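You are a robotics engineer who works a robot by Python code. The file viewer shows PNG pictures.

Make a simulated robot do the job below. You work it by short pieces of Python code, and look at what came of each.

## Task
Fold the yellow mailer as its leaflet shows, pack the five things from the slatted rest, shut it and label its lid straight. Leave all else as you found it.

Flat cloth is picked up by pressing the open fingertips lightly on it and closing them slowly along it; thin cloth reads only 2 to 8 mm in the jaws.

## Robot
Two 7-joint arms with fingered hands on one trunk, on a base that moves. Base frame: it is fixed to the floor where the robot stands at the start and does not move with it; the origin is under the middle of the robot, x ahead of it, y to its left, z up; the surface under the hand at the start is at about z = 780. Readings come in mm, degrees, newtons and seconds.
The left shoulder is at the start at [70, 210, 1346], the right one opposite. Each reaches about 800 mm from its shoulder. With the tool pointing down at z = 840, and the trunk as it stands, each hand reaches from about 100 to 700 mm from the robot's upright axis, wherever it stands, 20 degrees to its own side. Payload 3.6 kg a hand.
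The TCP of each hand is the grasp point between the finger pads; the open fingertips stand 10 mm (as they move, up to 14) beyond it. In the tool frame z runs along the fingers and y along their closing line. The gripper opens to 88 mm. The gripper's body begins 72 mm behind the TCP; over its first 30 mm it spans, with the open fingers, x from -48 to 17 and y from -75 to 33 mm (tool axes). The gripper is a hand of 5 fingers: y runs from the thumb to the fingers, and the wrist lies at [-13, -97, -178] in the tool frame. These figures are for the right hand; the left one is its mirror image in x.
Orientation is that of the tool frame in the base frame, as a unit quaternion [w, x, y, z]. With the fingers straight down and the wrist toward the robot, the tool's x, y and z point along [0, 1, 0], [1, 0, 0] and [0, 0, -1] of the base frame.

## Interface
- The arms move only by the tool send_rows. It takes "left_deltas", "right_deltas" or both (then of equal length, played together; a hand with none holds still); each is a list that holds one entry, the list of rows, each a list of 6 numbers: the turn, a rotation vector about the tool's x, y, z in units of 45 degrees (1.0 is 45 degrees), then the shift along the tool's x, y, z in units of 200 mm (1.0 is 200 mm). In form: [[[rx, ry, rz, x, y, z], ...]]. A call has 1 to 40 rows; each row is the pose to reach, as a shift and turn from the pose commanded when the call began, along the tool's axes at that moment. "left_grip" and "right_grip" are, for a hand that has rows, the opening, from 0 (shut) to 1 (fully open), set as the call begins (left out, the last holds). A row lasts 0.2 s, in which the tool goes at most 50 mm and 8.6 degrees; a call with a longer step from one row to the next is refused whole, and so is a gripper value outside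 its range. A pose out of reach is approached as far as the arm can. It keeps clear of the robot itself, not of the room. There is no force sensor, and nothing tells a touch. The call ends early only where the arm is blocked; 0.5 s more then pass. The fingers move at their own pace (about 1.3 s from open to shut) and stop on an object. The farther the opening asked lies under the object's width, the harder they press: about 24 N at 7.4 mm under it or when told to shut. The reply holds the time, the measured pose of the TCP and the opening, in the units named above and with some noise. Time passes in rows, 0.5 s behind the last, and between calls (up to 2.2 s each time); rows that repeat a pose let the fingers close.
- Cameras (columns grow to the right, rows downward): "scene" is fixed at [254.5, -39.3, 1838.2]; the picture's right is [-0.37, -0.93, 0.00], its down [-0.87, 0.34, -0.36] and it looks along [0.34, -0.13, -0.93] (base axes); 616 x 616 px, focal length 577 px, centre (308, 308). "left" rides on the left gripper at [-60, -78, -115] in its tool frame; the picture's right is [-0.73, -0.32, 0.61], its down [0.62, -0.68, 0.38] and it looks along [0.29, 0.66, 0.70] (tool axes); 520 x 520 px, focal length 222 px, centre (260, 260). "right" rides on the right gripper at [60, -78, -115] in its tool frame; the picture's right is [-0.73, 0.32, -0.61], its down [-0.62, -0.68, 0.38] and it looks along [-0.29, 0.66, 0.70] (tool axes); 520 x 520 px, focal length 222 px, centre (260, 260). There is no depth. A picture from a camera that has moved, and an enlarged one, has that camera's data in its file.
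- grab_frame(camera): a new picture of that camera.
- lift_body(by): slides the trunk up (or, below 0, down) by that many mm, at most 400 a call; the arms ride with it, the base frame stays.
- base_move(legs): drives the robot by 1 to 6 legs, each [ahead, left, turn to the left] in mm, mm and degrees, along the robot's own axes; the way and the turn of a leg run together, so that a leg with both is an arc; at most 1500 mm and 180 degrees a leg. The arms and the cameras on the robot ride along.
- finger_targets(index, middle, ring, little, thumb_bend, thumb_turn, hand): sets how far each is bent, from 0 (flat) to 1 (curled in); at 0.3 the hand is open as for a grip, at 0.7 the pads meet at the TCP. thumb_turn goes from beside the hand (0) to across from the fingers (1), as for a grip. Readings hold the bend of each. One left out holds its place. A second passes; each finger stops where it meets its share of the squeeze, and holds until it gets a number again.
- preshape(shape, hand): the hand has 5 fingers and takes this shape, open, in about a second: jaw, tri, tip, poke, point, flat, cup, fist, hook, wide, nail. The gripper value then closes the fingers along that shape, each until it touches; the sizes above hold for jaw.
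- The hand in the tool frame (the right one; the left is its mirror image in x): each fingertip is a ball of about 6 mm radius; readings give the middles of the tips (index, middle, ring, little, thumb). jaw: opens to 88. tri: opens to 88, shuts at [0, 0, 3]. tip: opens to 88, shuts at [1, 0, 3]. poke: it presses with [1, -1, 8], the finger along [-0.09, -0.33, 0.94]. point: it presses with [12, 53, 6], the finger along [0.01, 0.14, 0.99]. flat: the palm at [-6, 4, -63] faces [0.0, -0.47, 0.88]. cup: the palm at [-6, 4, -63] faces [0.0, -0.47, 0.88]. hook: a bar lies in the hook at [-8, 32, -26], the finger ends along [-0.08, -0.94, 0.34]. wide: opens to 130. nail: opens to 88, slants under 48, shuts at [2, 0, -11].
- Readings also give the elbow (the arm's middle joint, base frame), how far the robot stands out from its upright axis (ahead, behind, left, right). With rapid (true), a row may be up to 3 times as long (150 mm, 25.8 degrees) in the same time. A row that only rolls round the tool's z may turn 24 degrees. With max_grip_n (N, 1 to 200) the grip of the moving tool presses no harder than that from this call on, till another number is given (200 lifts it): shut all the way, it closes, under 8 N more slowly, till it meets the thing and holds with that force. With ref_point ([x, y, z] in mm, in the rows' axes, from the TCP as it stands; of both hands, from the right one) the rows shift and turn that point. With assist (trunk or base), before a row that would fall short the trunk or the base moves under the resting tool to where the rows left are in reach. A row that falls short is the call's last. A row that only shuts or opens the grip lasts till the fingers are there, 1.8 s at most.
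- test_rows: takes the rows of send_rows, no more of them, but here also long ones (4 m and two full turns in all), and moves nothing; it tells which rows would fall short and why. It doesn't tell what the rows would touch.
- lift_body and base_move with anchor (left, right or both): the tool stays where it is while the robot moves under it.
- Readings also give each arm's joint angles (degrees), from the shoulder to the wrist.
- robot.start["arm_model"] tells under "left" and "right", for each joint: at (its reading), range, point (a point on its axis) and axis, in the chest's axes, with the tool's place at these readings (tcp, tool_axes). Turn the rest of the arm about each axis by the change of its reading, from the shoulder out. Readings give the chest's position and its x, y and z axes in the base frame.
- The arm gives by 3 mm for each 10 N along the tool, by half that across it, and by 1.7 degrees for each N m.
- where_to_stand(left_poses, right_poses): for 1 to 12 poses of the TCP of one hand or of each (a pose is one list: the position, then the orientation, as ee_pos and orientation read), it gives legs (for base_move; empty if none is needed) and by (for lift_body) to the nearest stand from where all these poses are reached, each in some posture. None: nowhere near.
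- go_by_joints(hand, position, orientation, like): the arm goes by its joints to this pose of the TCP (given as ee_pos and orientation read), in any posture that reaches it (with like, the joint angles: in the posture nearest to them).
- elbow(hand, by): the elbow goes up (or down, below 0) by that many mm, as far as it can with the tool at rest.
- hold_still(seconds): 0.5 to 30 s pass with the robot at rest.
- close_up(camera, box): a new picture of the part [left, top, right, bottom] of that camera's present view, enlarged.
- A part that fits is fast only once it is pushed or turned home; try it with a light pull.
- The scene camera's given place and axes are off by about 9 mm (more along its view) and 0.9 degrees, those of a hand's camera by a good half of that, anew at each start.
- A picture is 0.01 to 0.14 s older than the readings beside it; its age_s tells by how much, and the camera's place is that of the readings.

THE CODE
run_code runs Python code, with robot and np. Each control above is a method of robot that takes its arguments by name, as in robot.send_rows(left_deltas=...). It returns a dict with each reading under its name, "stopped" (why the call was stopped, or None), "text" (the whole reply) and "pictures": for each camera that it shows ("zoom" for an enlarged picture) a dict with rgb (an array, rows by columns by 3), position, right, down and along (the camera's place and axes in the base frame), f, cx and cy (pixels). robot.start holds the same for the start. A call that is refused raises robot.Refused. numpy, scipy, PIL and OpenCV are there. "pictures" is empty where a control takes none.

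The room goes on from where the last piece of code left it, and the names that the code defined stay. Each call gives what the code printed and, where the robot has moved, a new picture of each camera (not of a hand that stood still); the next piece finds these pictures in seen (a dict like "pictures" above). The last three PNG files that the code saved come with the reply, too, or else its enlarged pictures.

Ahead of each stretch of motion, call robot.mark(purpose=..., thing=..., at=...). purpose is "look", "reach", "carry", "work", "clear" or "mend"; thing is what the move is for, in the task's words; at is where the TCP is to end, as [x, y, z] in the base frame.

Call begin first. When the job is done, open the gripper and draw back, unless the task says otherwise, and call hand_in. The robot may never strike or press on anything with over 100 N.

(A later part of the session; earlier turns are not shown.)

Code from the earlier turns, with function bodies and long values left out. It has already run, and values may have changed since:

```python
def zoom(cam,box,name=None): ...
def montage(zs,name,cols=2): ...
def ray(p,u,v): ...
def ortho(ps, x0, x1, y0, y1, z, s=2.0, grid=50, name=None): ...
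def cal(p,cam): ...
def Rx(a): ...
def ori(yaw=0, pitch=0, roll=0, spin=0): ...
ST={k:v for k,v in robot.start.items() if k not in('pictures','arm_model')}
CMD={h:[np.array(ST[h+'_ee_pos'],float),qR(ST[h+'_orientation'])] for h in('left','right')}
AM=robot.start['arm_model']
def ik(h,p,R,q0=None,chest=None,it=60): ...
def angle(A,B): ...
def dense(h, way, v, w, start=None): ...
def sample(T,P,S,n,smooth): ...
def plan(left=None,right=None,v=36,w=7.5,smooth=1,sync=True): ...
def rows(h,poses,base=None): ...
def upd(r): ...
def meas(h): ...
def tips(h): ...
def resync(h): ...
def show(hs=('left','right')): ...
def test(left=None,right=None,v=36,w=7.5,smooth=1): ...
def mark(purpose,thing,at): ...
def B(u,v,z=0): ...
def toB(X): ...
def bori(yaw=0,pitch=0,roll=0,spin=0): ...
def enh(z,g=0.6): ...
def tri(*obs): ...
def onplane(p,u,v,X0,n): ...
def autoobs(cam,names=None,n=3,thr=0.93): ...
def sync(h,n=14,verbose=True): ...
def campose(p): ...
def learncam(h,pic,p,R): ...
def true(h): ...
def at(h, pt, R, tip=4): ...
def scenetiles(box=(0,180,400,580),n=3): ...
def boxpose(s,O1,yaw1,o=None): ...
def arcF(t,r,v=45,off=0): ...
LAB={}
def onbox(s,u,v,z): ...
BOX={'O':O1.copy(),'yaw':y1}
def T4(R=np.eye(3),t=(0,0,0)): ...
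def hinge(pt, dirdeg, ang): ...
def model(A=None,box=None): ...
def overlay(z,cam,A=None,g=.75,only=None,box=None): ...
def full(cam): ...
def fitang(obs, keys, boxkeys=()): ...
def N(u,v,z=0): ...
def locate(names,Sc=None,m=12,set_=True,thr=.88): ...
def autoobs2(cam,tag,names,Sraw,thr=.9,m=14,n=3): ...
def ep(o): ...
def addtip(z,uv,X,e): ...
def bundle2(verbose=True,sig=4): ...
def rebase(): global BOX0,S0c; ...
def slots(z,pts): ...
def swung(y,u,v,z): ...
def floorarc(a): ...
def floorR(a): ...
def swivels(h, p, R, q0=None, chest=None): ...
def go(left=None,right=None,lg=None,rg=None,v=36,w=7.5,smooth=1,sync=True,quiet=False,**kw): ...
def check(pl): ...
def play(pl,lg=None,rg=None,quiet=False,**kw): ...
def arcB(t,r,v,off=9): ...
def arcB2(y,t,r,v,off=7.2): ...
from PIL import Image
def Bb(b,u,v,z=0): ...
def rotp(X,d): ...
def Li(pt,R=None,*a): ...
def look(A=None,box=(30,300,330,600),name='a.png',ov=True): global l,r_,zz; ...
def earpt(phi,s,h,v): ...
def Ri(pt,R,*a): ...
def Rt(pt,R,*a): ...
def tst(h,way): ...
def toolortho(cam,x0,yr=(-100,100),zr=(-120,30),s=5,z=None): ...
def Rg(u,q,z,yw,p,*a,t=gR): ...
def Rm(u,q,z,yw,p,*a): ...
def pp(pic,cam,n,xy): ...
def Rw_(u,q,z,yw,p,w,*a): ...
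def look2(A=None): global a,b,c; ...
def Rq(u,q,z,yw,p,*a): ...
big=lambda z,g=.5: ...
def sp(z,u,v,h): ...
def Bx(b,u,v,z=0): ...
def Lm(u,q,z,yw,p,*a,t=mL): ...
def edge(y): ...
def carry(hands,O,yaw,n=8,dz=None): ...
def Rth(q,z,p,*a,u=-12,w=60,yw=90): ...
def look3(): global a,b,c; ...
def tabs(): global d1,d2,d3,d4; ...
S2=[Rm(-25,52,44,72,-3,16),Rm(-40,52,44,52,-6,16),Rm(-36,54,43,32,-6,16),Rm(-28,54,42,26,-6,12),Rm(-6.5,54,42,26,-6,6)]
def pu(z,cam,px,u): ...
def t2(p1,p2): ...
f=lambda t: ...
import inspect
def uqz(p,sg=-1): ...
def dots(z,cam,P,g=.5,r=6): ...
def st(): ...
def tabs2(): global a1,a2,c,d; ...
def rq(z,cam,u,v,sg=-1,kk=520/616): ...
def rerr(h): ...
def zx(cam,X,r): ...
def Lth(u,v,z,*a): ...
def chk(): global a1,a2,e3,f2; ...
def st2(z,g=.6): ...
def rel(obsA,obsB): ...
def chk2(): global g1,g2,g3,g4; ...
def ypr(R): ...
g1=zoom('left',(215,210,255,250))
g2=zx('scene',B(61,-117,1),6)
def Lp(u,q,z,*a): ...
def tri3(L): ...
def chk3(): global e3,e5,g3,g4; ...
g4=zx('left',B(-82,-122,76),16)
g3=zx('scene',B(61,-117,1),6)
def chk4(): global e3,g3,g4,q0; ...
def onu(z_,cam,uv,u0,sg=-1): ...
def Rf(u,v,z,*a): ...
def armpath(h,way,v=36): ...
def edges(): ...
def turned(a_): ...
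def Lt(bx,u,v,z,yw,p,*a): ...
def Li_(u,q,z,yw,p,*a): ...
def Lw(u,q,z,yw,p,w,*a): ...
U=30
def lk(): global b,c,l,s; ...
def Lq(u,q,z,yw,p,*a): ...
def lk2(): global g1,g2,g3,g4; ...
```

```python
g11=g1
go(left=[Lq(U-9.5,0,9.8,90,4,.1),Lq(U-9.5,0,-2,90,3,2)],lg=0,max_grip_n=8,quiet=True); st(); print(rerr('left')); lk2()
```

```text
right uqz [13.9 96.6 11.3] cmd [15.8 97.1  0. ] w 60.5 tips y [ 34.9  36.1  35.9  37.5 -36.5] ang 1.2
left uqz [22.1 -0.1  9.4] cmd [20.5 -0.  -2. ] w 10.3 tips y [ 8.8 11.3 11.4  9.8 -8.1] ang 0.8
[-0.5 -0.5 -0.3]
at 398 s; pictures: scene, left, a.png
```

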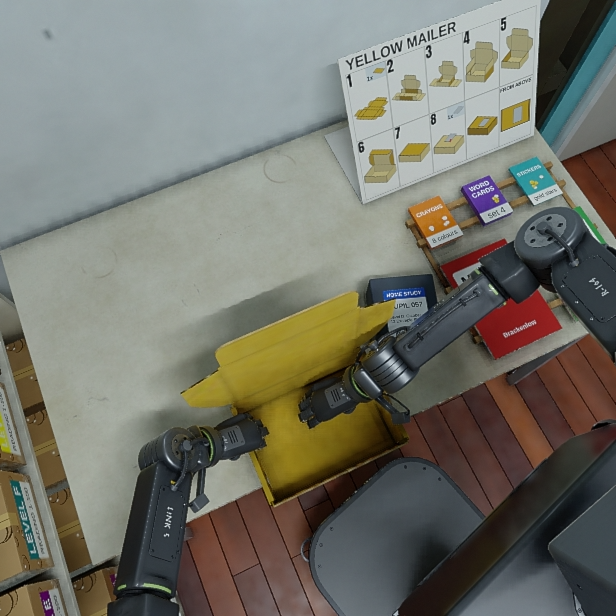

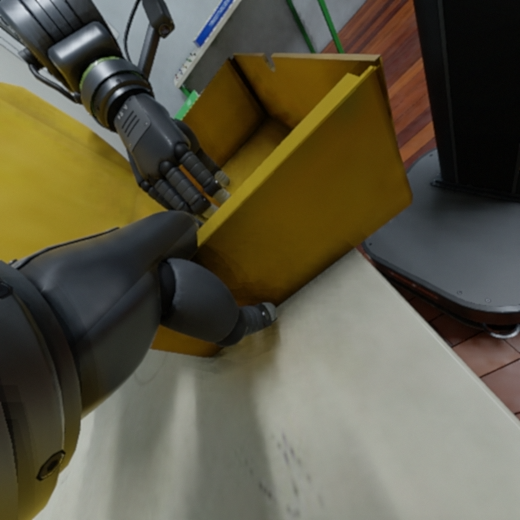

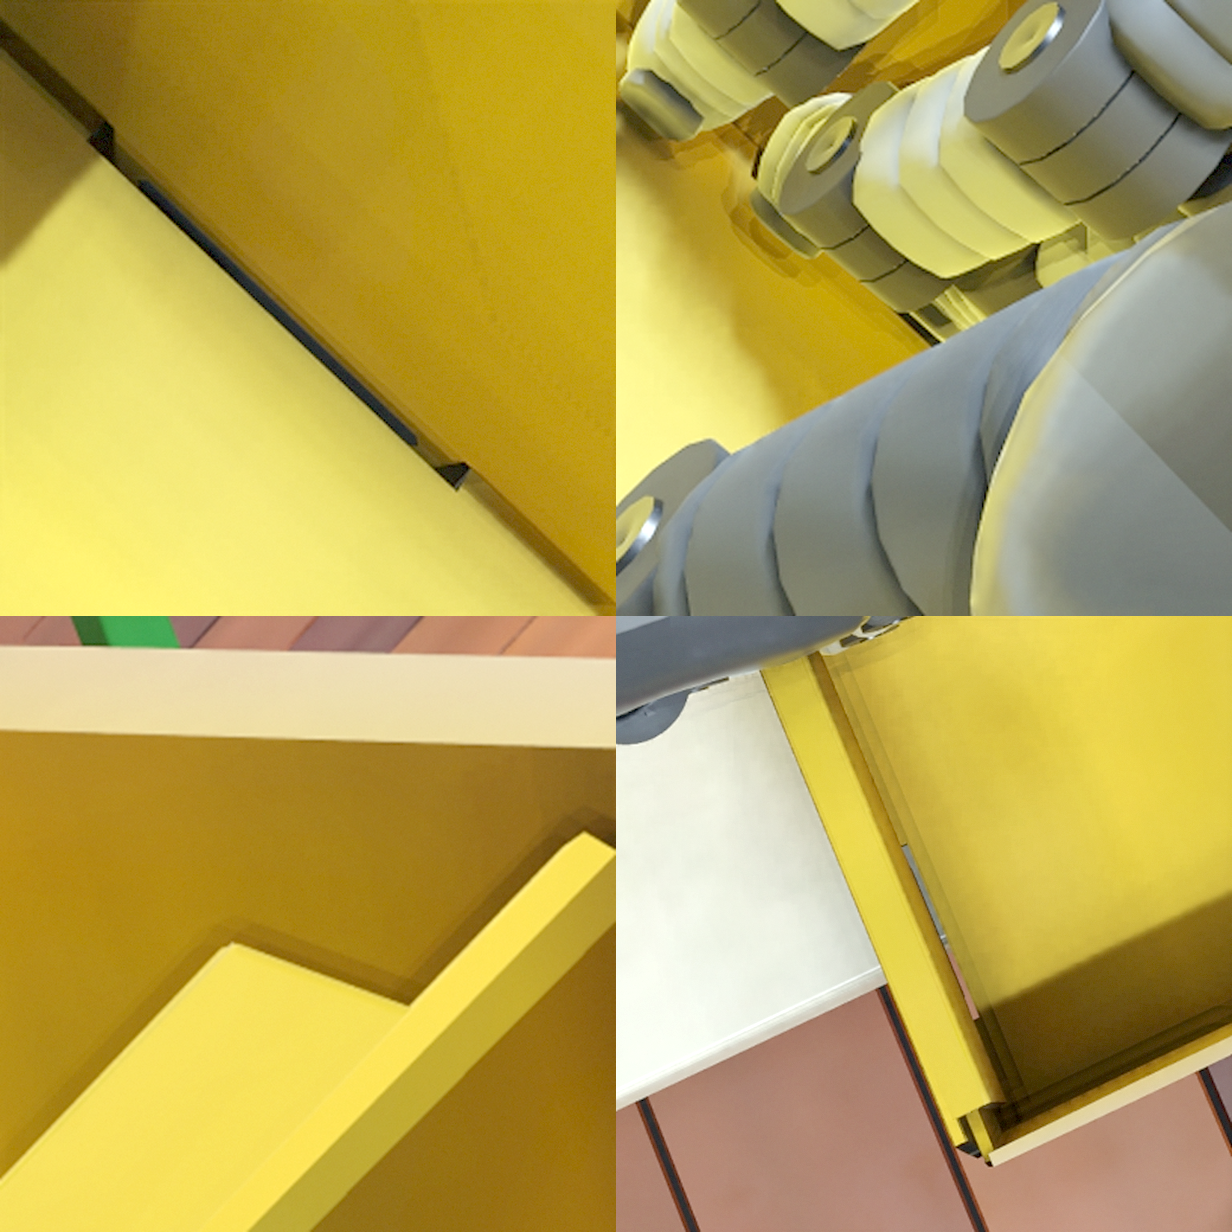

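```python
def onq(z_,cam,uv,q0,sg):
    O,D=rq(z_,cam,*uv,sg=sg); return O+D*(q0-O[1])/D[1]
print(uqz(cal(g3,'left')['position'],1))
for nm,uv,q0 in(('strip inner',(232,327),5.3),('strip outer',(411,388),-.5),('cap top',(583,217),-.7),('cap 2',(616,236),-2)): print(nm,onq(g3,'left',uv,q0,1).round(2))
print(uqz(cal(g1,'right')['position'],1))
O,D=rq(g1,'right',457,489,sg=1); Bp=O+D*(-O[2])/D[2]; print('slot corner',Bp.round(2))
for g_ in(1.2,1.7): print(g_,onq(g1,'right',(466,463),Bp[1]-g_,1).round(2))
h1=zx('scene',B(-45,119,0),6); h2=zx('right',B(-80,120,74),10); h3=zx('right',B(-82,122,10),14); h4=zx('left',B(-45,-118,2),12)
montage([st2(h1),st2(h2),st2(h3,.45),st2(h4,.45)],'a.png')
```

```text
[-42.3 -81.9 117.8]
strip inner [-81.7   5.3  75.6]
strip outer [-81.9  -0.5  74.5]
cap top [-86.   -0.7  74.5]
cap 2 [-85.8  -2.   74.4]
[-48.7 229.  125.7]
slot corner [-28.6   6.    0. ]
1.2 [-29.3   4.8   1.4]
1.7 [-29.2   4.3   1.1]
at 398 s; pictures: a.png
```

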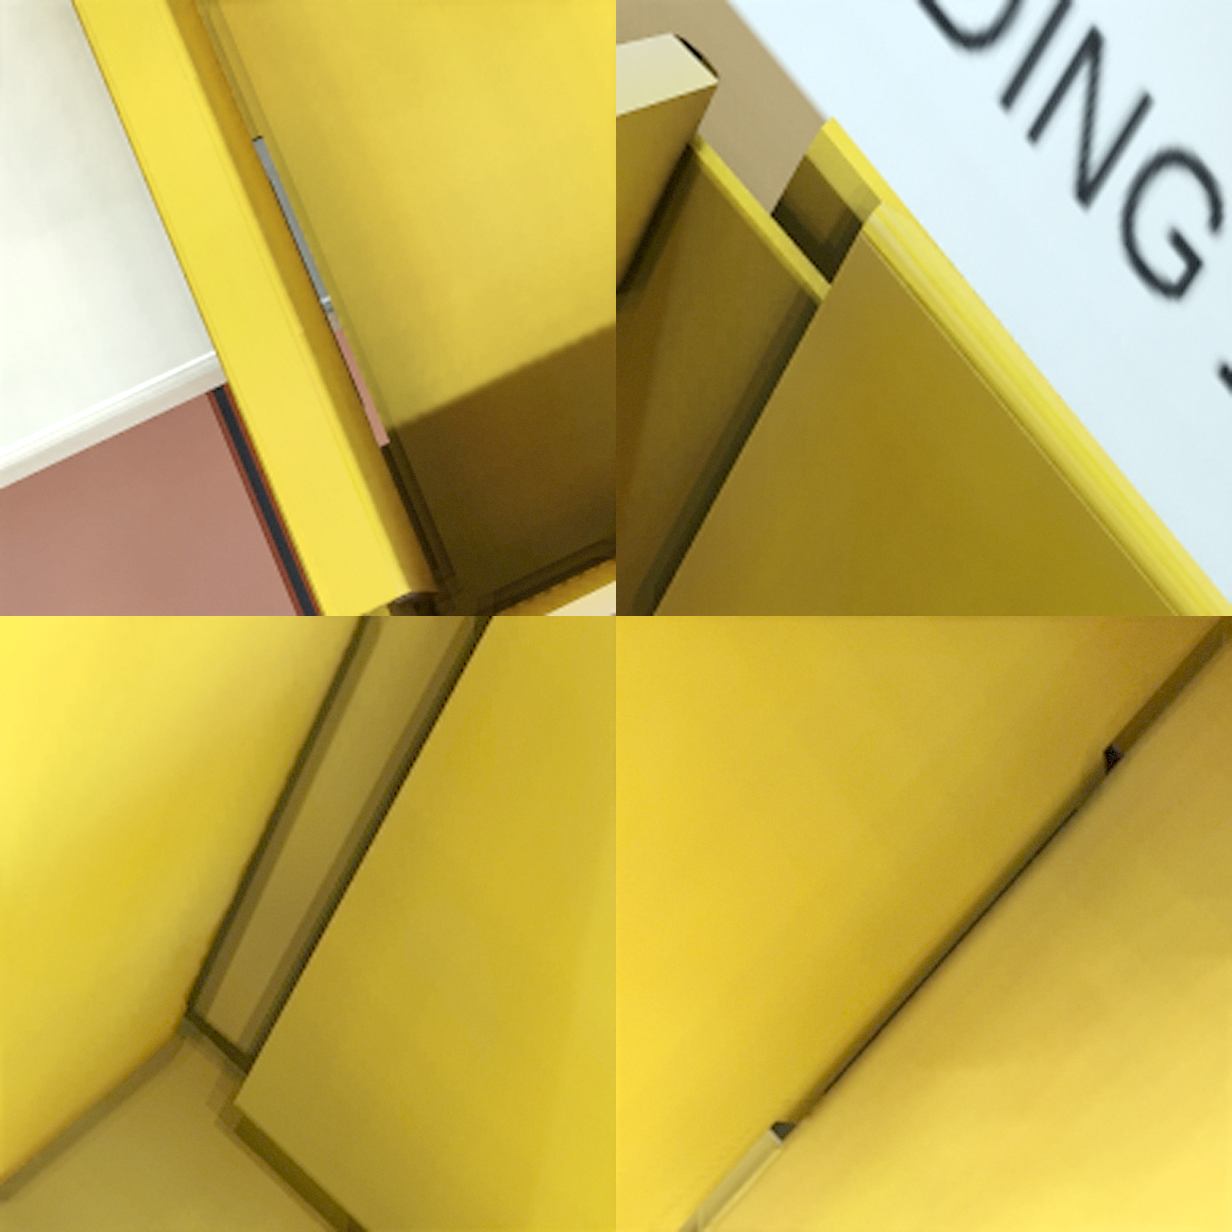

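```python
print(type(S2), len(S2)); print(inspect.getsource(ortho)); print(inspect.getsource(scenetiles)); print(type(LAB))
im=ortho(S2,'scene',(380,820),(-880,-420),812) if False else None
z1=zoom('scene',(395,140,616,361)); Image.fromarray(enh(z1,.8)).save('a.png')
```

```text
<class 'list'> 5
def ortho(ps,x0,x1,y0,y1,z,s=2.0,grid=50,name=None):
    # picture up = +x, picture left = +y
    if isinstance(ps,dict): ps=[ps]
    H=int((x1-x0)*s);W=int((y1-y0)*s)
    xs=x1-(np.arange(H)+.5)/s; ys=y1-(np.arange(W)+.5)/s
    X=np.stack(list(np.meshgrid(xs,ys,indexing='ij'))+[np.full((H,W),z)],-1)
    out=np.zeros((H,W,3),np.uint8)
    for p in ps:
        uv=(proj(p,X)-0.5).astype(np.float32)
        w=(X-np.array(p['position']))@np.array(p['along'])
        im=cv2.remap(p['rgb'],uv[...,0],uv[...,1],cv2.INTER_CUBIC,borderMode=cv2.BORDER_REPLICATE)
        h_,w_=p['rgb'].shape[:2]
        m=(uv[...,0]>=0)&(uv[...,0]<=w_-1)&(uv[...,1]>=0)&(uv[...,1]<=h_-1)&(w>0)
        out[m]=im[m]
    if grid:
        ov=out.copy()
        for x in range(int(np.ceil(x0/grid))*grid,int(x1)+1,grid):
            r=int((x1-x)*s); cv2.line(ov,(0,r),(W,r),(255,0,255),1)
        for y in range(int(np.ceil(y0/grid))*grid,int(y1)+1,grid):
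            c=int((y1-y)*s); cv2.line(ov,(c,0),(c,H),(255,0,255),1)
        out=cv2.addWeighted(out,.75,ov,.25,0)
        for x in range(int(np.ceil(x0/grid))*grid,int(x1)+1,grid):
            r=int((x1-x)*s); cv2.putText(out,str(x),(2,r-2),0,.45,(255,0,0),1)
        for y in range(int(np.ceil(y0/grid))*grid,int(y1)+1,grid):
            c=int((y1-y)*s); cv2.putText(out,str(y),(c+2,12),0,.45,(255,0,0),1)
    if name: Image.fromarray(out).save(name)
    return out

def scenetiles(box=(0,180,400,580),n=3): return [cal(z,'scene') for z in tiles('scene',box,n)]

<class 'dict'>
at 398 s; pictures: a.png
```

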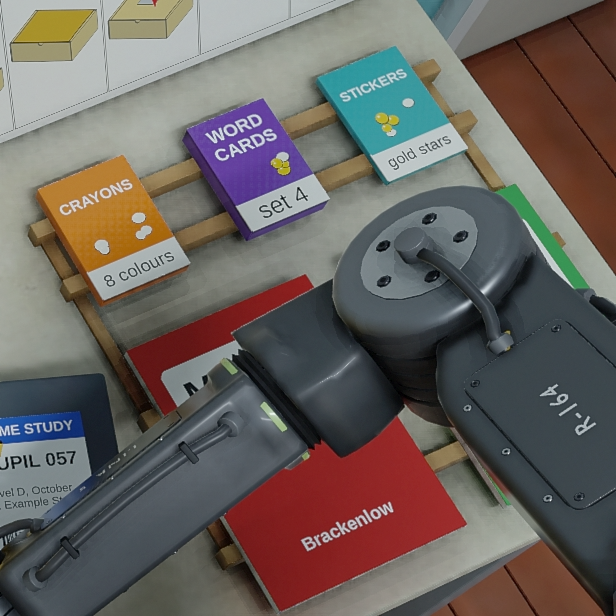

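```python
ortho(S2,340,830,-900,-250,815,s=1.8,name='a.png')
for v_ in ['l_old']: pass
print([ (k_,type(v_)) for k_,v_ in LAB.items()][:12])
```

```text
Traceback (most recent call last):
  File "code212", line 2, in <module>
    ortho(S2,340,830,-900,-250,815,s=1.8,name='a.png')
    ~~~~~^^^^^^^^^^^^^^^^^^^^^^^^^^^^^^^^^^^^^^^^^^^^^
  File "code3", line 20, in ortho
    uv=(proj(p,X)-0.5).astype(np.float32)
        ~~~~^^^^^
  File "code3", line 9, in proj
    X=np.asarray(X,float)-np.array(p['position'])
                                   ~^^^^^^^^^^^^
TypeError: tuple indices must be integers or slices, not str
at 398 s; pictures: none, as the robot has not moved
```

```python
print([(type(x),len(x)) for x in S2]); print([type(y) for y in S2[0]], S2[0][1] if isinstance(S2[0][1],str) else '')
T2=[cal(x[0],'scene') if isinstance(x[0],dict) else cal(x[1],'scene') for x in S2]
im=ortho(T2,340,830,-900,-250,815,s=1.8,name='a.png')
print([(t['rgb'].shape,t['f']) for t in T2])
```

```text
[(<class 'tuple'>, 3), (<class 'tuple'>, 3), (<class 'tuple'>, 3), (<class 'tuple'>, 3), (<class 'tuple'>, 3)]
[<class 'numpy.ndarray'>, <class 'numpy.ndarray'>, <class 'int'>] 
Traceback (most recent call last):
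  File "code213", line 3, in <module>
    T2=[cal(x[0],'scene') if isinstance(x[0],dict) else cal(x[1],'scene') for x in S2]
                                                        ~~~^^^^^^^^^^^^^^
  File "code7", line 3, in cal
    q=dict(p); Rc=np.stack([p['right'],p['down'],p['along']],1); c=CAL[cam]
ValueError: dictionary update sequence element #0 has length 3; 2 is required
at 398 s; pictures: none, as the robot has not moved
```

```python
NO=(452,-86); NY=2.0
cw=carry(['left','right'],NO,NY,n=4,dz={'left':9.5,'right':7})
for h in cw: cw[h]=[cw[h][0]]+[(p,R,14) for p,R in cw[h][1:]]
mark('carry','yellow mailer fully onto the table',cw['left'][-1][0])
go(left=cw['left'],right=cw['right'],quiet=True)
BOX['O']=np.array([*NO,782.4]); BOX['yaw']=NY; st()
p,R=CMD['left']
mark('work','yellow mailer: check that the left tabs hold',p+[0,0,10])
go(left=[(p+[0,0,10],R,3)],lg=.32,quiet=True); st(); lk2()
```

```text
right uqz [14.7 96.1 10.4] cmd [15.8 97.1  7. ] w 57.0 tips y [ 34.9  36.1  35.9  37.5 -33.6] ang 0.7
left uqz [20.4  0.9  9.8] cmd [20.5 -0.   7.5] w 9.4 tips y [ 8.8 11.3 11.4  9.8 -7.8] ang 0.5
right uqz [16.7 96.2 10.2] cmd [15.8 97.1  7. ] w 57.1 tips y [ 34.9  36.1  35.9  37.5 -34.9] ang 0.7
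left uqz [21.5 -0.3 17.2] cmd [20.5 -0.  17.5] w 26.7 tips y [ 20.5  19.7  20.2  22.2 -21.2] ang 0.3
at 402 s; pictures: scene, right, left, a.png
```

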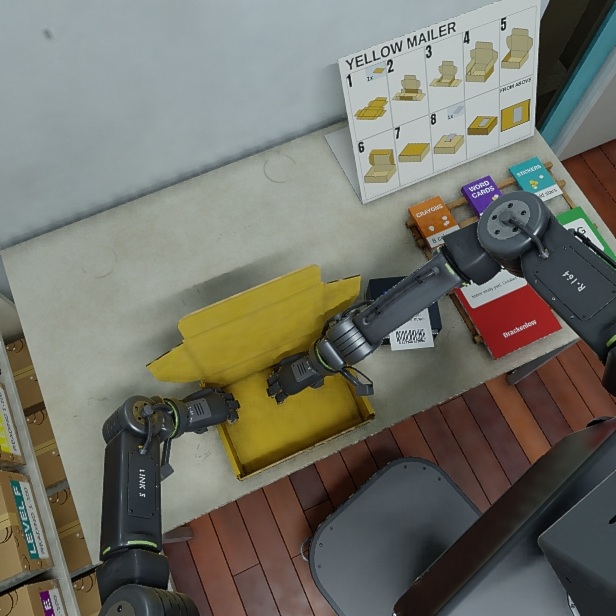

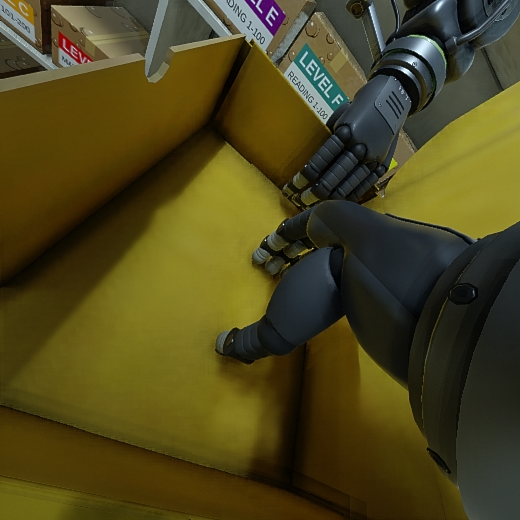

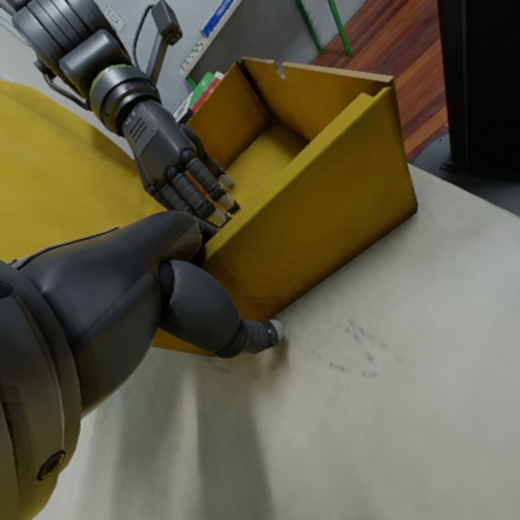

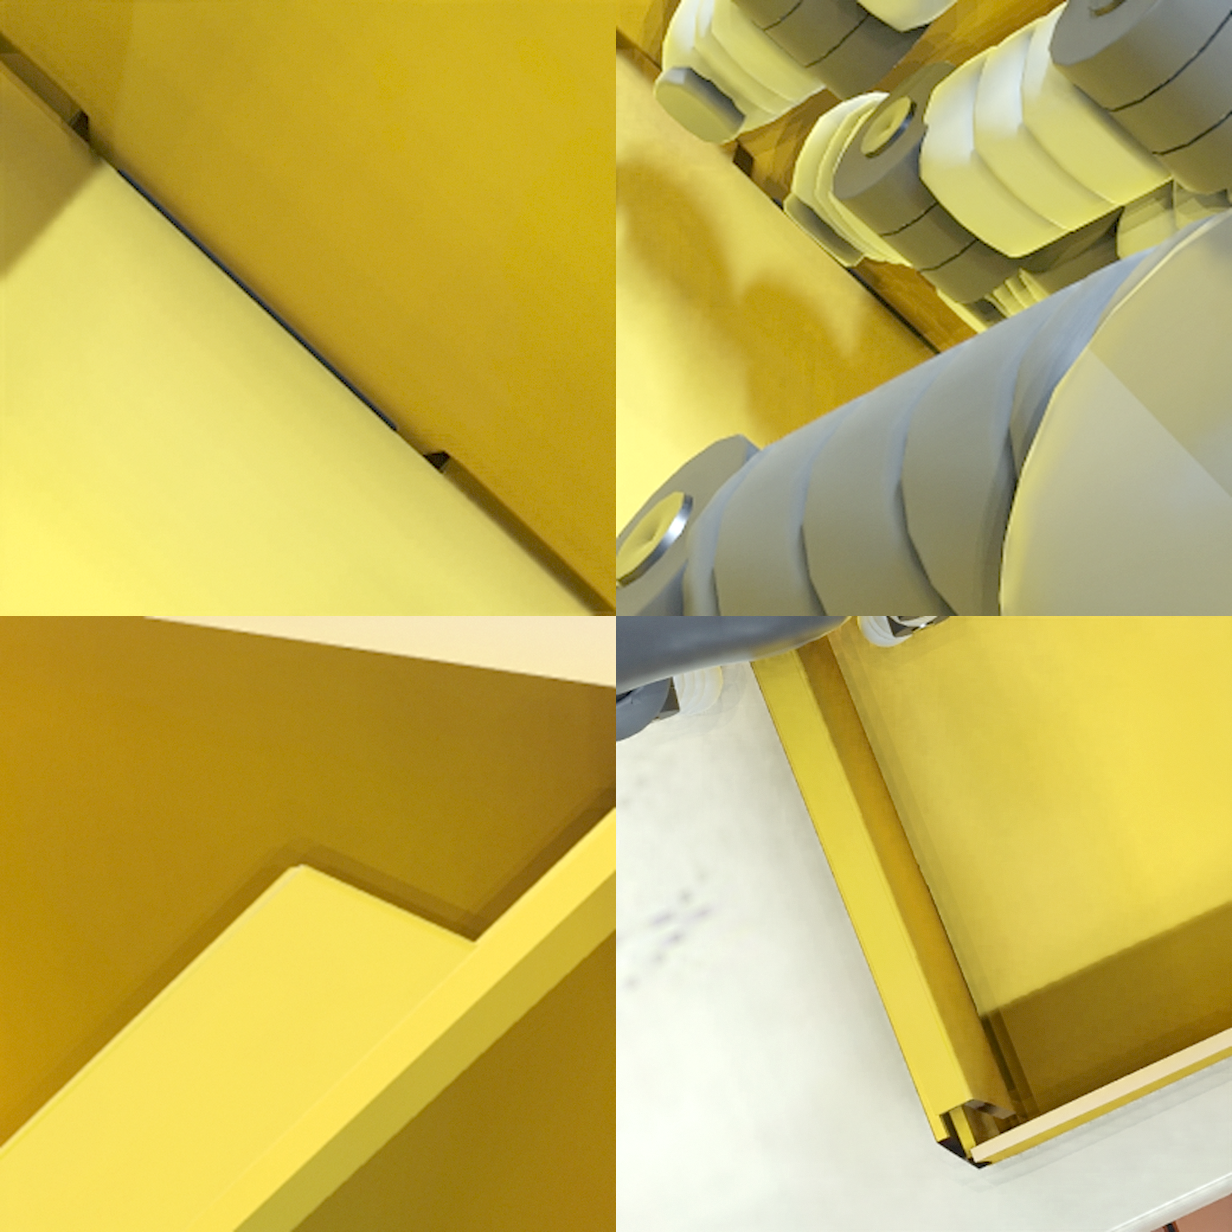

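```python
pr,Rr0=CMD['right']; pl_,Rl_=CMD['left']
wayR=[(pr+[0,0,40],Rr0,26),(B(0,-45,112),bori(84,8)),((400,-250,925),ori(60,24)),((345,-440,900),ori(22,48)),((335,-551,835),ori(0,62))]
wayL=[(pl_+[0,0,70],Rl_,22),(B(0,150,120),bori(-80,10))]
tst('right',wayR); tst('left',wayL)
for o in armpath('right',wayR)[::3]: print(o[0].round(),round(o[1],1),round(o[2],1),'elbow',o[3].round(),'wrist',o[4].round())
print(AM['right']['range'])
```

```text
19 1 ['every row is in reach']
6 1 ['every row is in reach']
[  67.   25. -117.   90.   48.  -18.   23.] 0.0 0.0 elbow [ 476. -451. 1150.] wrist [ 478. -216.  976.]
[  69.   38. -109.  110.   40.  -26.   29.] 0.0 0.0 elbow [ 474. -516. 1174.] wrist [ 458. -251. 1051.]
[ 39.  59. -87. 132.  -1. -34.  54.] 0.0 0.0 elbow [ 381. -634. 1133.] wrist [ 374. -353. 1052.]
[  2.  72. -72. 139. -58. -41.  94.] 0.0 0.0 elbow [ 295. -699. 1155.] wrist [ 284. -437. 1025.]
[-18.  74. -73. 130. -92. -69. 122.] 0.0 0.0 elbow [ 260. -714. 1166.] wrist [ 205. -499.  976.]
[ -52.   58.  -38.  112. -109.  -79.  139.] 0.0 0.0 elbow [ 151. -710. 1147.] wrist [ 151. -540.  909.]
[ -56.   32.  -15.   90. -126.  -79.  160.] 0.0 0.0 elbow [  49. -643. 1102.] wrist [ 133. -564.  833.]
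[[-66.0, 170.0], [-23.0, 147.0], [-147.0, 147.0], [2.0, 144.0], [-164.0, 164.0], [-81.0, 81.0], [-172.0, 172.0]]
at 402 s; pictures: scene
```

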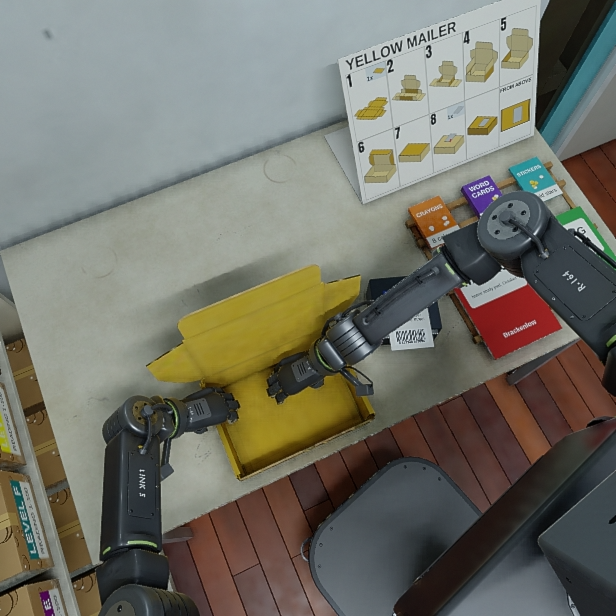

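```python
def padway(y0,pt=60):
    return [((370,y0,822),ori(0,pt)),((436,y0,812),ori(0,pt),14),((445,y0,870),ori(0,pt),14),((440,y0+20,985),ori(5,pt)),((400,-400,1030),ori(45,pt)),(B(4,-75,215),bori(90,pt-5)),(B(4,-65,88),bori(90,45))]
for y0 in(-551,-735):
    w_=wayR[:-1]+[((335,y0,850),ori(0,58))]+padway(y0)
    tst('right',w_)
    for o in armpath('right',w_)[16::4]: print(o[0].round(),round(o[1],1),round(o[2],1),'elbow',o[3].round(),'wrist',o[4].round())
```

```text
48 2 ['every row is in reach']
[ -59.   45.  -24.  103. -115.  -79.  149.] 0.0 0.0 elbow [  88. -687. 1137.] wrist [ 137. -557.  879.]
[ -48.   35.  -16.   88. -120.  -72.  158.] 0.0 0.0 elbow [  85. -646. 1081.] wrist [ 195. -564.  823.]
[ -44.   39.  -17.   90. -114.  -69.  155.] 0.0 0.0 elbow [ 110. -657. 1080.] wrist [ 236. -564.  833.]
[ -56.   48.  -11.  109. -105.  -68.  146.] 0.0 0.0 elbow [ 116. -696. 1134.] wrist [ 242. -563.  906.]
[ -65.   31.   17.  131. -133.  -39.  164.] 49.9 8.4 elbow [  35. -660. 1140.] wrist [ 273. -552. 1009.]
[ -65.   50.   17.  138. -145.  -38.  171.] 78.8 16.9 elbow [ 115. -711. 1168.] wrist [ 316. -532. 1055.]
[   8.   74.  -60.  128. -129.  -30.  171.] 0.1 0.1 elbow [ 312. -699. 1171.] wrist [ 386. -456. 1026.]
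[  82.   41. -140.  106. -110.  -48.  171.] 1.9 3.4 elbow [ 479. -539. 1221.] wrist [ 478. -357.  992.]
56 2 ['every row is in reach']
[ -65.   62.  -26.  108. -110.  -80.  150.] 3.2 0.9 elbow [ 152. -725. 1184.] wrist [ 151. -604.  918.]
[ -65.   49.  -10.   83. -116.  -80.  171.] 14.7 4.9 elbow [  99. -703. 1162.] wrist [ 148. -706.  873.]
[ -46.   48.  -21.   59. -112.  -80.  171.] 24.1 17.5 elbow [ 138. -686. 1108.] wrist [ 184. -751.  826.]
[ -38.   53.  -28.   58. -106.  -80.  171.] 15.0 15.7 elbow [ 172. -689. 1105.] wrist [ 234. -749.  825.]
[ -57.   61.  -13.   78. -101.  -80.  171.] 7.0 8.9 elbow [ 168. -721. 1167.] wrist [ 242. -748.  885.]
[ -65.   36.   35.  110. -129.  -53.  171.] 103.0 23.0 elbow [  60. -682. 1152.] wrist [ 313. -692. 1006.]
[ -65.   36.   31.  127. -142.  -50.  171.] 126.9 29.8 elbow [  56. -678. 1150.] wrist [ 318. -609. 1039.]
[ -65.   49.   18.  138. -146.  -39.  171.] 86.5 18.9 elbow [ 111. -709. 1167.] wrist [ 318. -534. 1057.]
[   5.   75.  -57.  128. -129.  -30.  171.] 0.0 0.0 elbow [ 308. -701. 1171.] wrist [ 384. -458. 1027.]
[  83.   41. -140.  106. -110.  -48.  171.] 1.9 3.4 elbow [ 479. -540. 1221.] wrist [ 478. -357.  993.]
at 402 s; pictures: scene
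```

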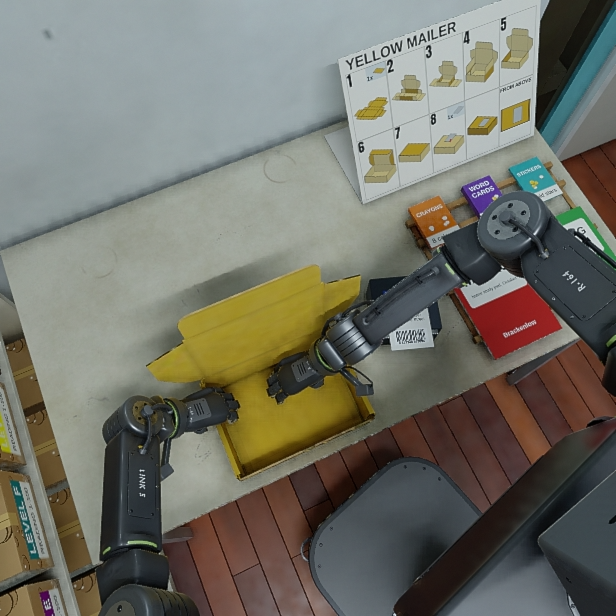

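```python
pr,Rr0=CMD['right']; pl_,Rl_=CMD['left']
wayR=[(pr+[0,0,40],Rr0,26),(B(0,-45,112),bori(84,8)),((400,-250,925),ori(60,24)),((350,-440,900),ori(22,46)),((345,-551,845),ori(0,60))]
wayL=[(pl_+[0,0,70],Rl_,22),(B(0,150,120),bori(-80,10))]
mark('reach','MATHS pad',wayR[-1][0])
go(left=wayL,right=wayR,rg=.45,max_grip_n=200,sync=False,quiet=True); show()
T2=[cal(zoom('scene',bx_),'scene') for bx_ in((395,150,515,270),(490,140,616,266),(430,230,570,370),(500,190,616,330))]
ortho(T2,340,830,-900,-400,815,s=2.0,name='a.png')
```

```text
left at [447.3  64.6 901.3] err [ 0.5  0.7 -1.1] 0.4 deg w 26.7 q [ 45.  50. -63.  85. -69.  64.  98.] elbow [ 153.  226. 1135.]
right at [ 344.8 -550.9  846.3] err [-0.2  0.1  1.3] 0.3 deg w 39.9 q [ -56.   39.  -21.   95. -117.  -81.  154.] elbow [  74. -671. 1118.]
t 407.1 chest [66.1, -253.8, 1275.7]
at 407 s; pictures: scene, right, left, a.png
```

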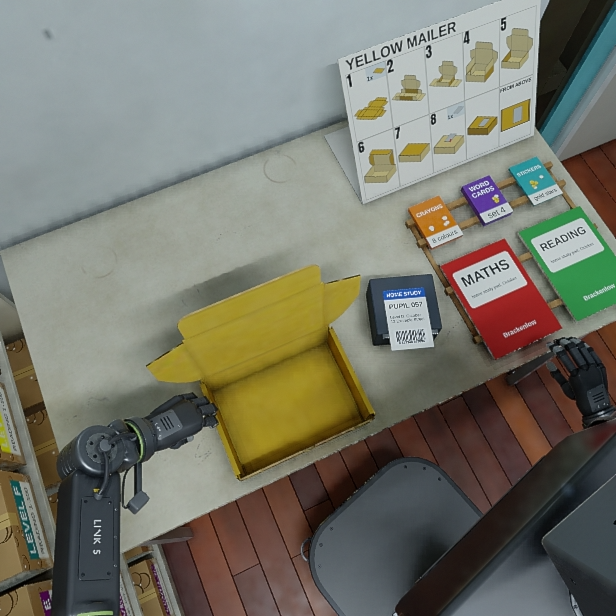

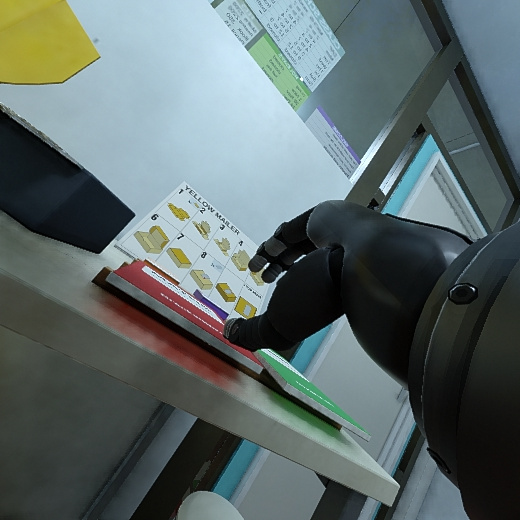

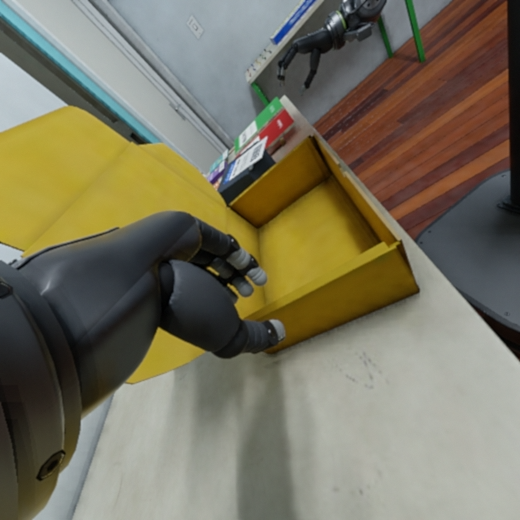

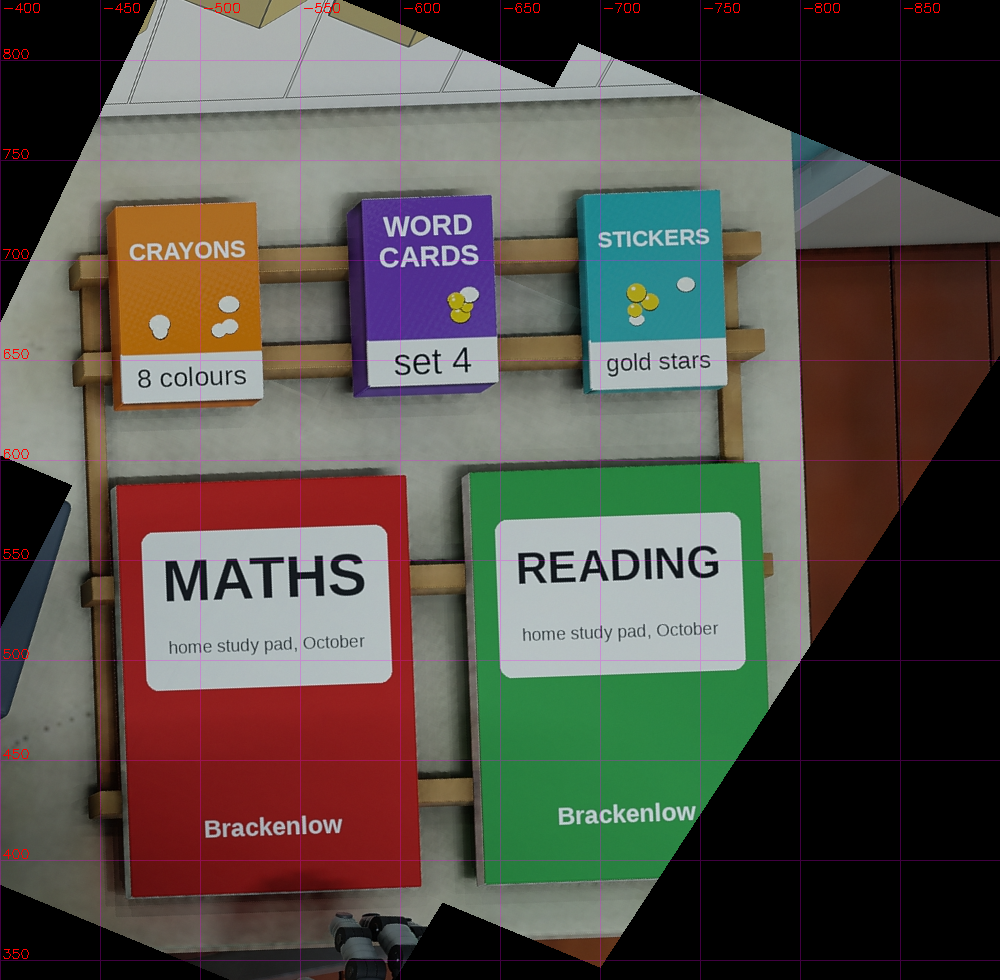

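```python
h1=zoom('right',(80,245,160,325)); h2=zoom('right',(225,330,305,410)); h3=zoom('scene',(480,310,570,400)); h4=zoom('right',(320,395,410,485))
montage([st2(h1),st2(h2),st2(h3),st2(h4)],'a.png')
```

```text
at 407 s; pictures: a.png
```

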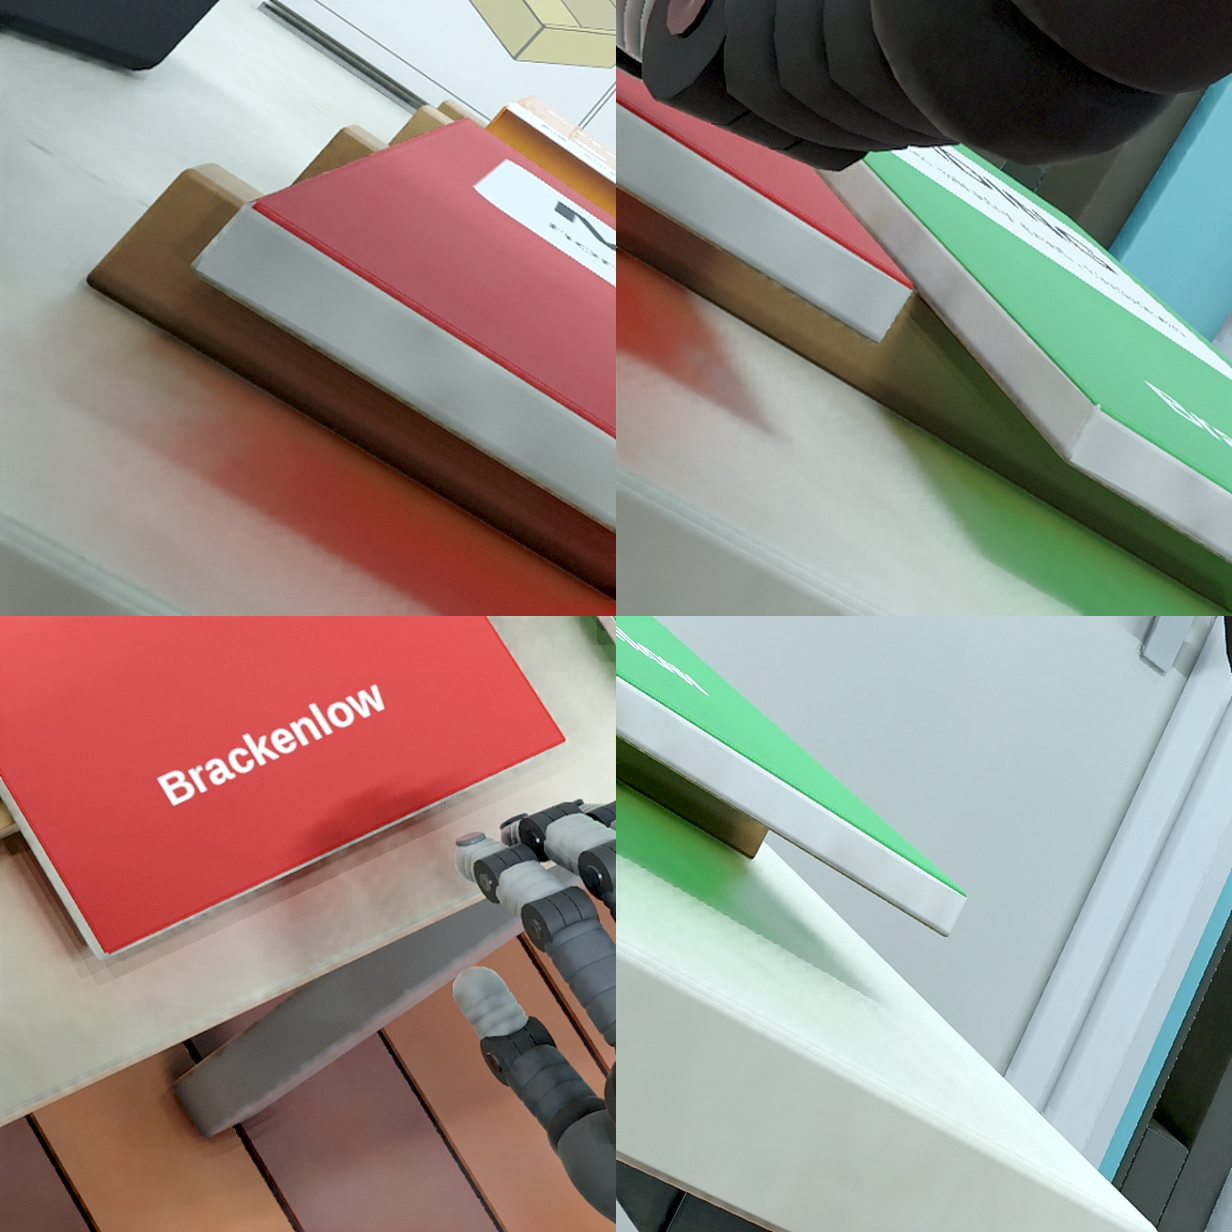

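```python
A1,r1_=tri3([(h1,'right',255,205),(h3,'scene',108,336)]); A2,r2_=tri3([(h2,'right',298,289),(h3,'scene',565,124)]); print(A1,r1_,A2,r2_,np.linalg.norm(A1-A2))
def onpl(z_,cam,uv,ax,val):
    kk=z_['rgb'].shape[0]/616; o,d_=ray(cal(z_,cam),uv[0]*kk,uv[1]*kk); return o+d_*(val-o[ax])/d_[ax]
print('bottom',onpl(h1,'right',(194,270),0,A1[0]),onpl(h2,'right',(263,342),0,A2[0]))
print('slat foot',onpl(h1,'right',(88,285),2,779.7),onpl(h4,'right',(139,243),2,779.7))
print('green',onpl(h2,'right',(482,403),2,A2[2]),onpl(h4,'right',(350,279),2,A2[2]))
print('table edge',onpl(h3,'scene',(0,510),2,779.7),onpl(h3,'scene',(450,305),2,779.7),onpl(h1,'right',(0,520),2,779.7))
ortho(T2,340,830,-900,-400,float((A1[2]+A2[2])/2),s=2.0,name='a.png');
```

```text
[ 383.5 -471.9  805.3] [1.2, 1.2] [ 387.9 -616.3  805.8] [0.7, 0.7] 144.46323267155287
bottom [ 383.5 -472.8  798.5] [ 387.9 -616.9  799.1]
slat foot [ 438.4 -458.8  779.7] [ 455.4 -826.   779.7]
green [ 392.3 -651.2  805.8] [ 397.2 -797.2  805.8]
table edge [ 354.7 -430.4  779.7] [ 358.2 -573.   779.7] [ 366.3 -476.6  779.7]
at 407 s; pictures: a.png
```

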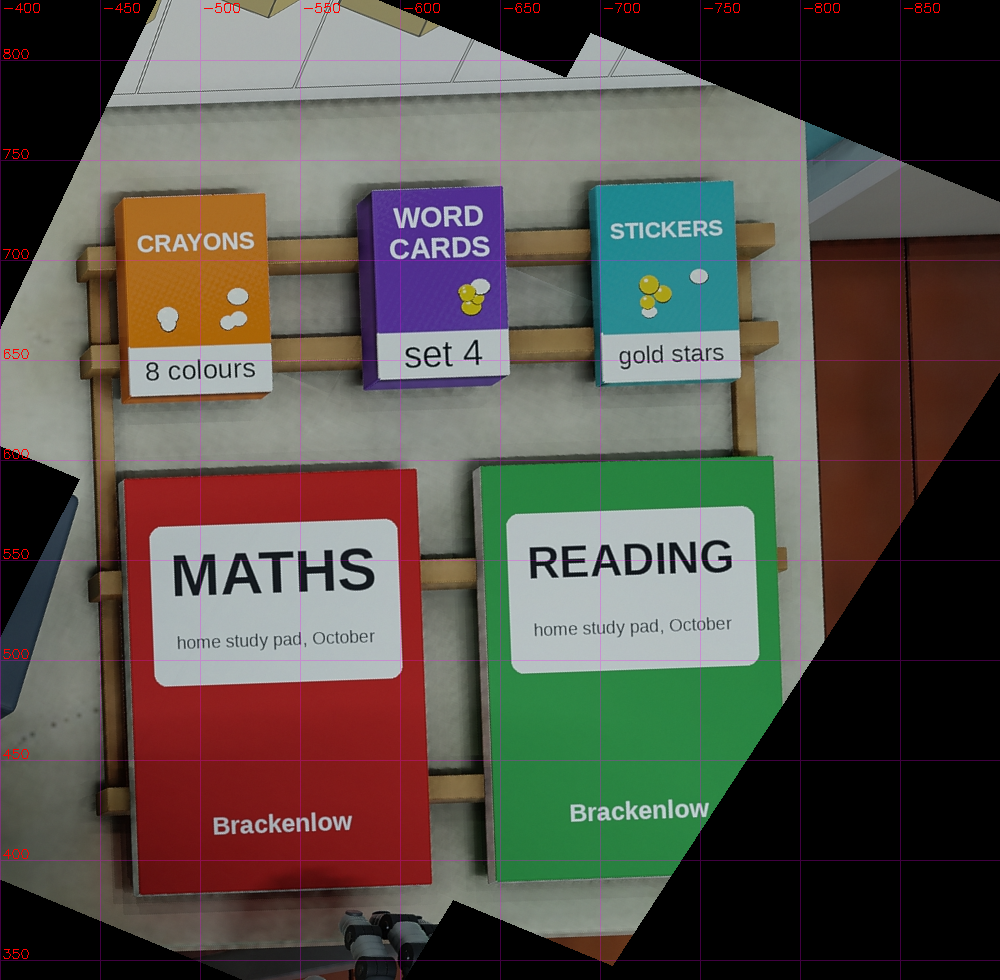

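```python
h1=zoom('right',(205,270,325,390)); h2=zoom('left',(190,280,310,400)); h3=zx('left',CMD['right'][0]+[-25,0,0],32)
montage([big(h1,.4),big(h2,.45),st2(h3,.5)],'a.png')
print(ST['right_fingertips'],ST['left_fingertips'])
```

```text
[[5.3, 26.1, 3.8], [-9.7, 25.8, 3.0], [-22.9, 26.0, 1.1], [-34.9, 28.0, -10.6], [-0.2, -25.9, 1.8]] [[-5.1, 20.5, 2.9], [9.8, 19.7, 3.6], [23.2, 20.2, 0.2], [35.1, 22.2, -10.0], [-0.8, -21.2, 2.7]]
at 407 s; pictures: a.png
```

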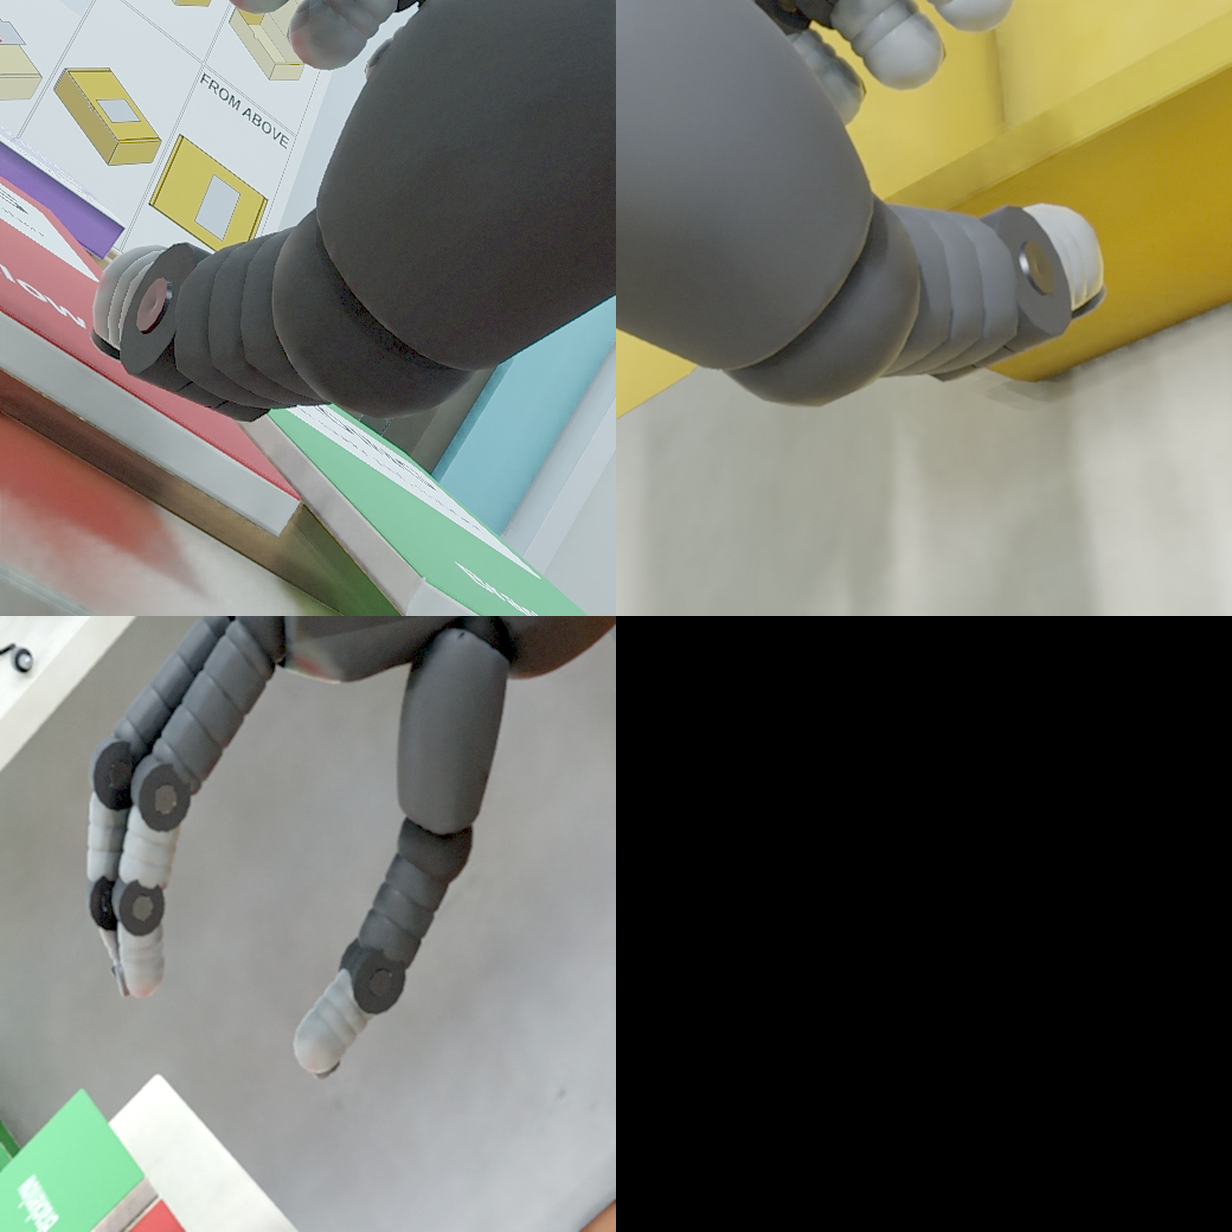

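```python
p,R=meas('right')
def tool_pt(z_,cam,uv,x0,h='right'):
    p,R=meas(h); kk=z_['rgb'].shape[0]/616; o,d_=ray(cal(z_,cam),uv[0]*kk,uv[1]*kk); o=R.T@(o-p); d_=R.T@d_; return o+d_*(x0-o[0])/d_[0]
for nm,uv,x0 in(('th tip',(320,429),0),('th IP',(380,364),7),('th IP out',(405,380),7),('th MCP',(436,234),2),('th MCP out',(472,236),2),('th meta out',(500,100),4),('th CMC',(465,34),4),('ix tip',(143,359),5),('DIP',(143,291),11),('PIP',(163,181),12),('ix MCP',(255,19),6),('palm',(350,64),10)):
    print(nm,tool_pt(h3,'left',uv,x0).round(1))
print('hub right cam',tool_pt(h1,'right',(153,303),8).round(1),' left hub',tool_pt(h2,'left',(421,265),-8,'left').round(1))
```

```text
th tip [  0.  -27.9   0.8]
th IP [  7.  -34.8 -17. ]
th IP out [  7.  -42.6 -16.2]
th MCP [  2.  -37.2 -44.6]
th MCP out [  2.  -46.1 -47.2]
th meta out [  4.  -39.3 -71.9]
th CMC [  4.  -25.3 -79.4]
ix tip [ 5.  23.7  2. ]
DIP [ 11.   30.1 -11. ]
PIP [ 12.   34.  -31.8]
ix MCP [  6.   24.  -65.3]
palm [ 10.   -0.2 -65.6]
hub right cam [  8.  -31.1 -12.7]  left hub [ -8.  -25.4 -12.3]
at 407 s; pictures: none, as the robot has not moved
```

```python
Rp_=ori(1.9,60)
way=[((360,-545,812),Rp_,20),((372,-543.7,804),Rp_,12),((408,-542.5,803.8),Rp_,12)]
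mark('reach','MATHS pad',way[-1][0])
go(right=way,rg=.23,quiet=True); show(['right'])
go(right=[((408,-542.5,803.2),Rp_,.2)],rg=0,quiet=True); show(['right']); print(tips('right').round(1))
h3=zx('left',CMD['right'][0]+[0,0,0],32); c=full('right'); h1=zoom('scene',(440,230,590,380))
montage([st2(h3,.5),big(c),big(h1,.8)],'a.png')
```

```text
right at [ 408.6 -542.5  803.6] err [ 0.6  0.  -0.2] 0.1 deg w 17.6 q [ -44.   33.  -17.   84. -123.  -70.  161.] elbow [  93. -636. 1067.]
t 409.9 chest [66.1, -254.0, 1274.0]
right at [ 407.5 -541.8  807. ] err [-0.5  0.7  3.8] 1.4 deg w 8.0 q [ -44.   33.  -17.   83. -124.  -72.  161.] elbow [  90. -636. 1065.]
t 411.5 chest [66.5, -252.5, 1274.8]
[[ 413.6 -537.7  811.2]
 [ 415.4 -549.3  813. ]
 [ 411.2 -564.8  812. ]
 [ 401.5 -578.3  814.3]
 [ 402.7 -542.5  796.5]]
at 412 s; pictures: scene, right, a.png
```

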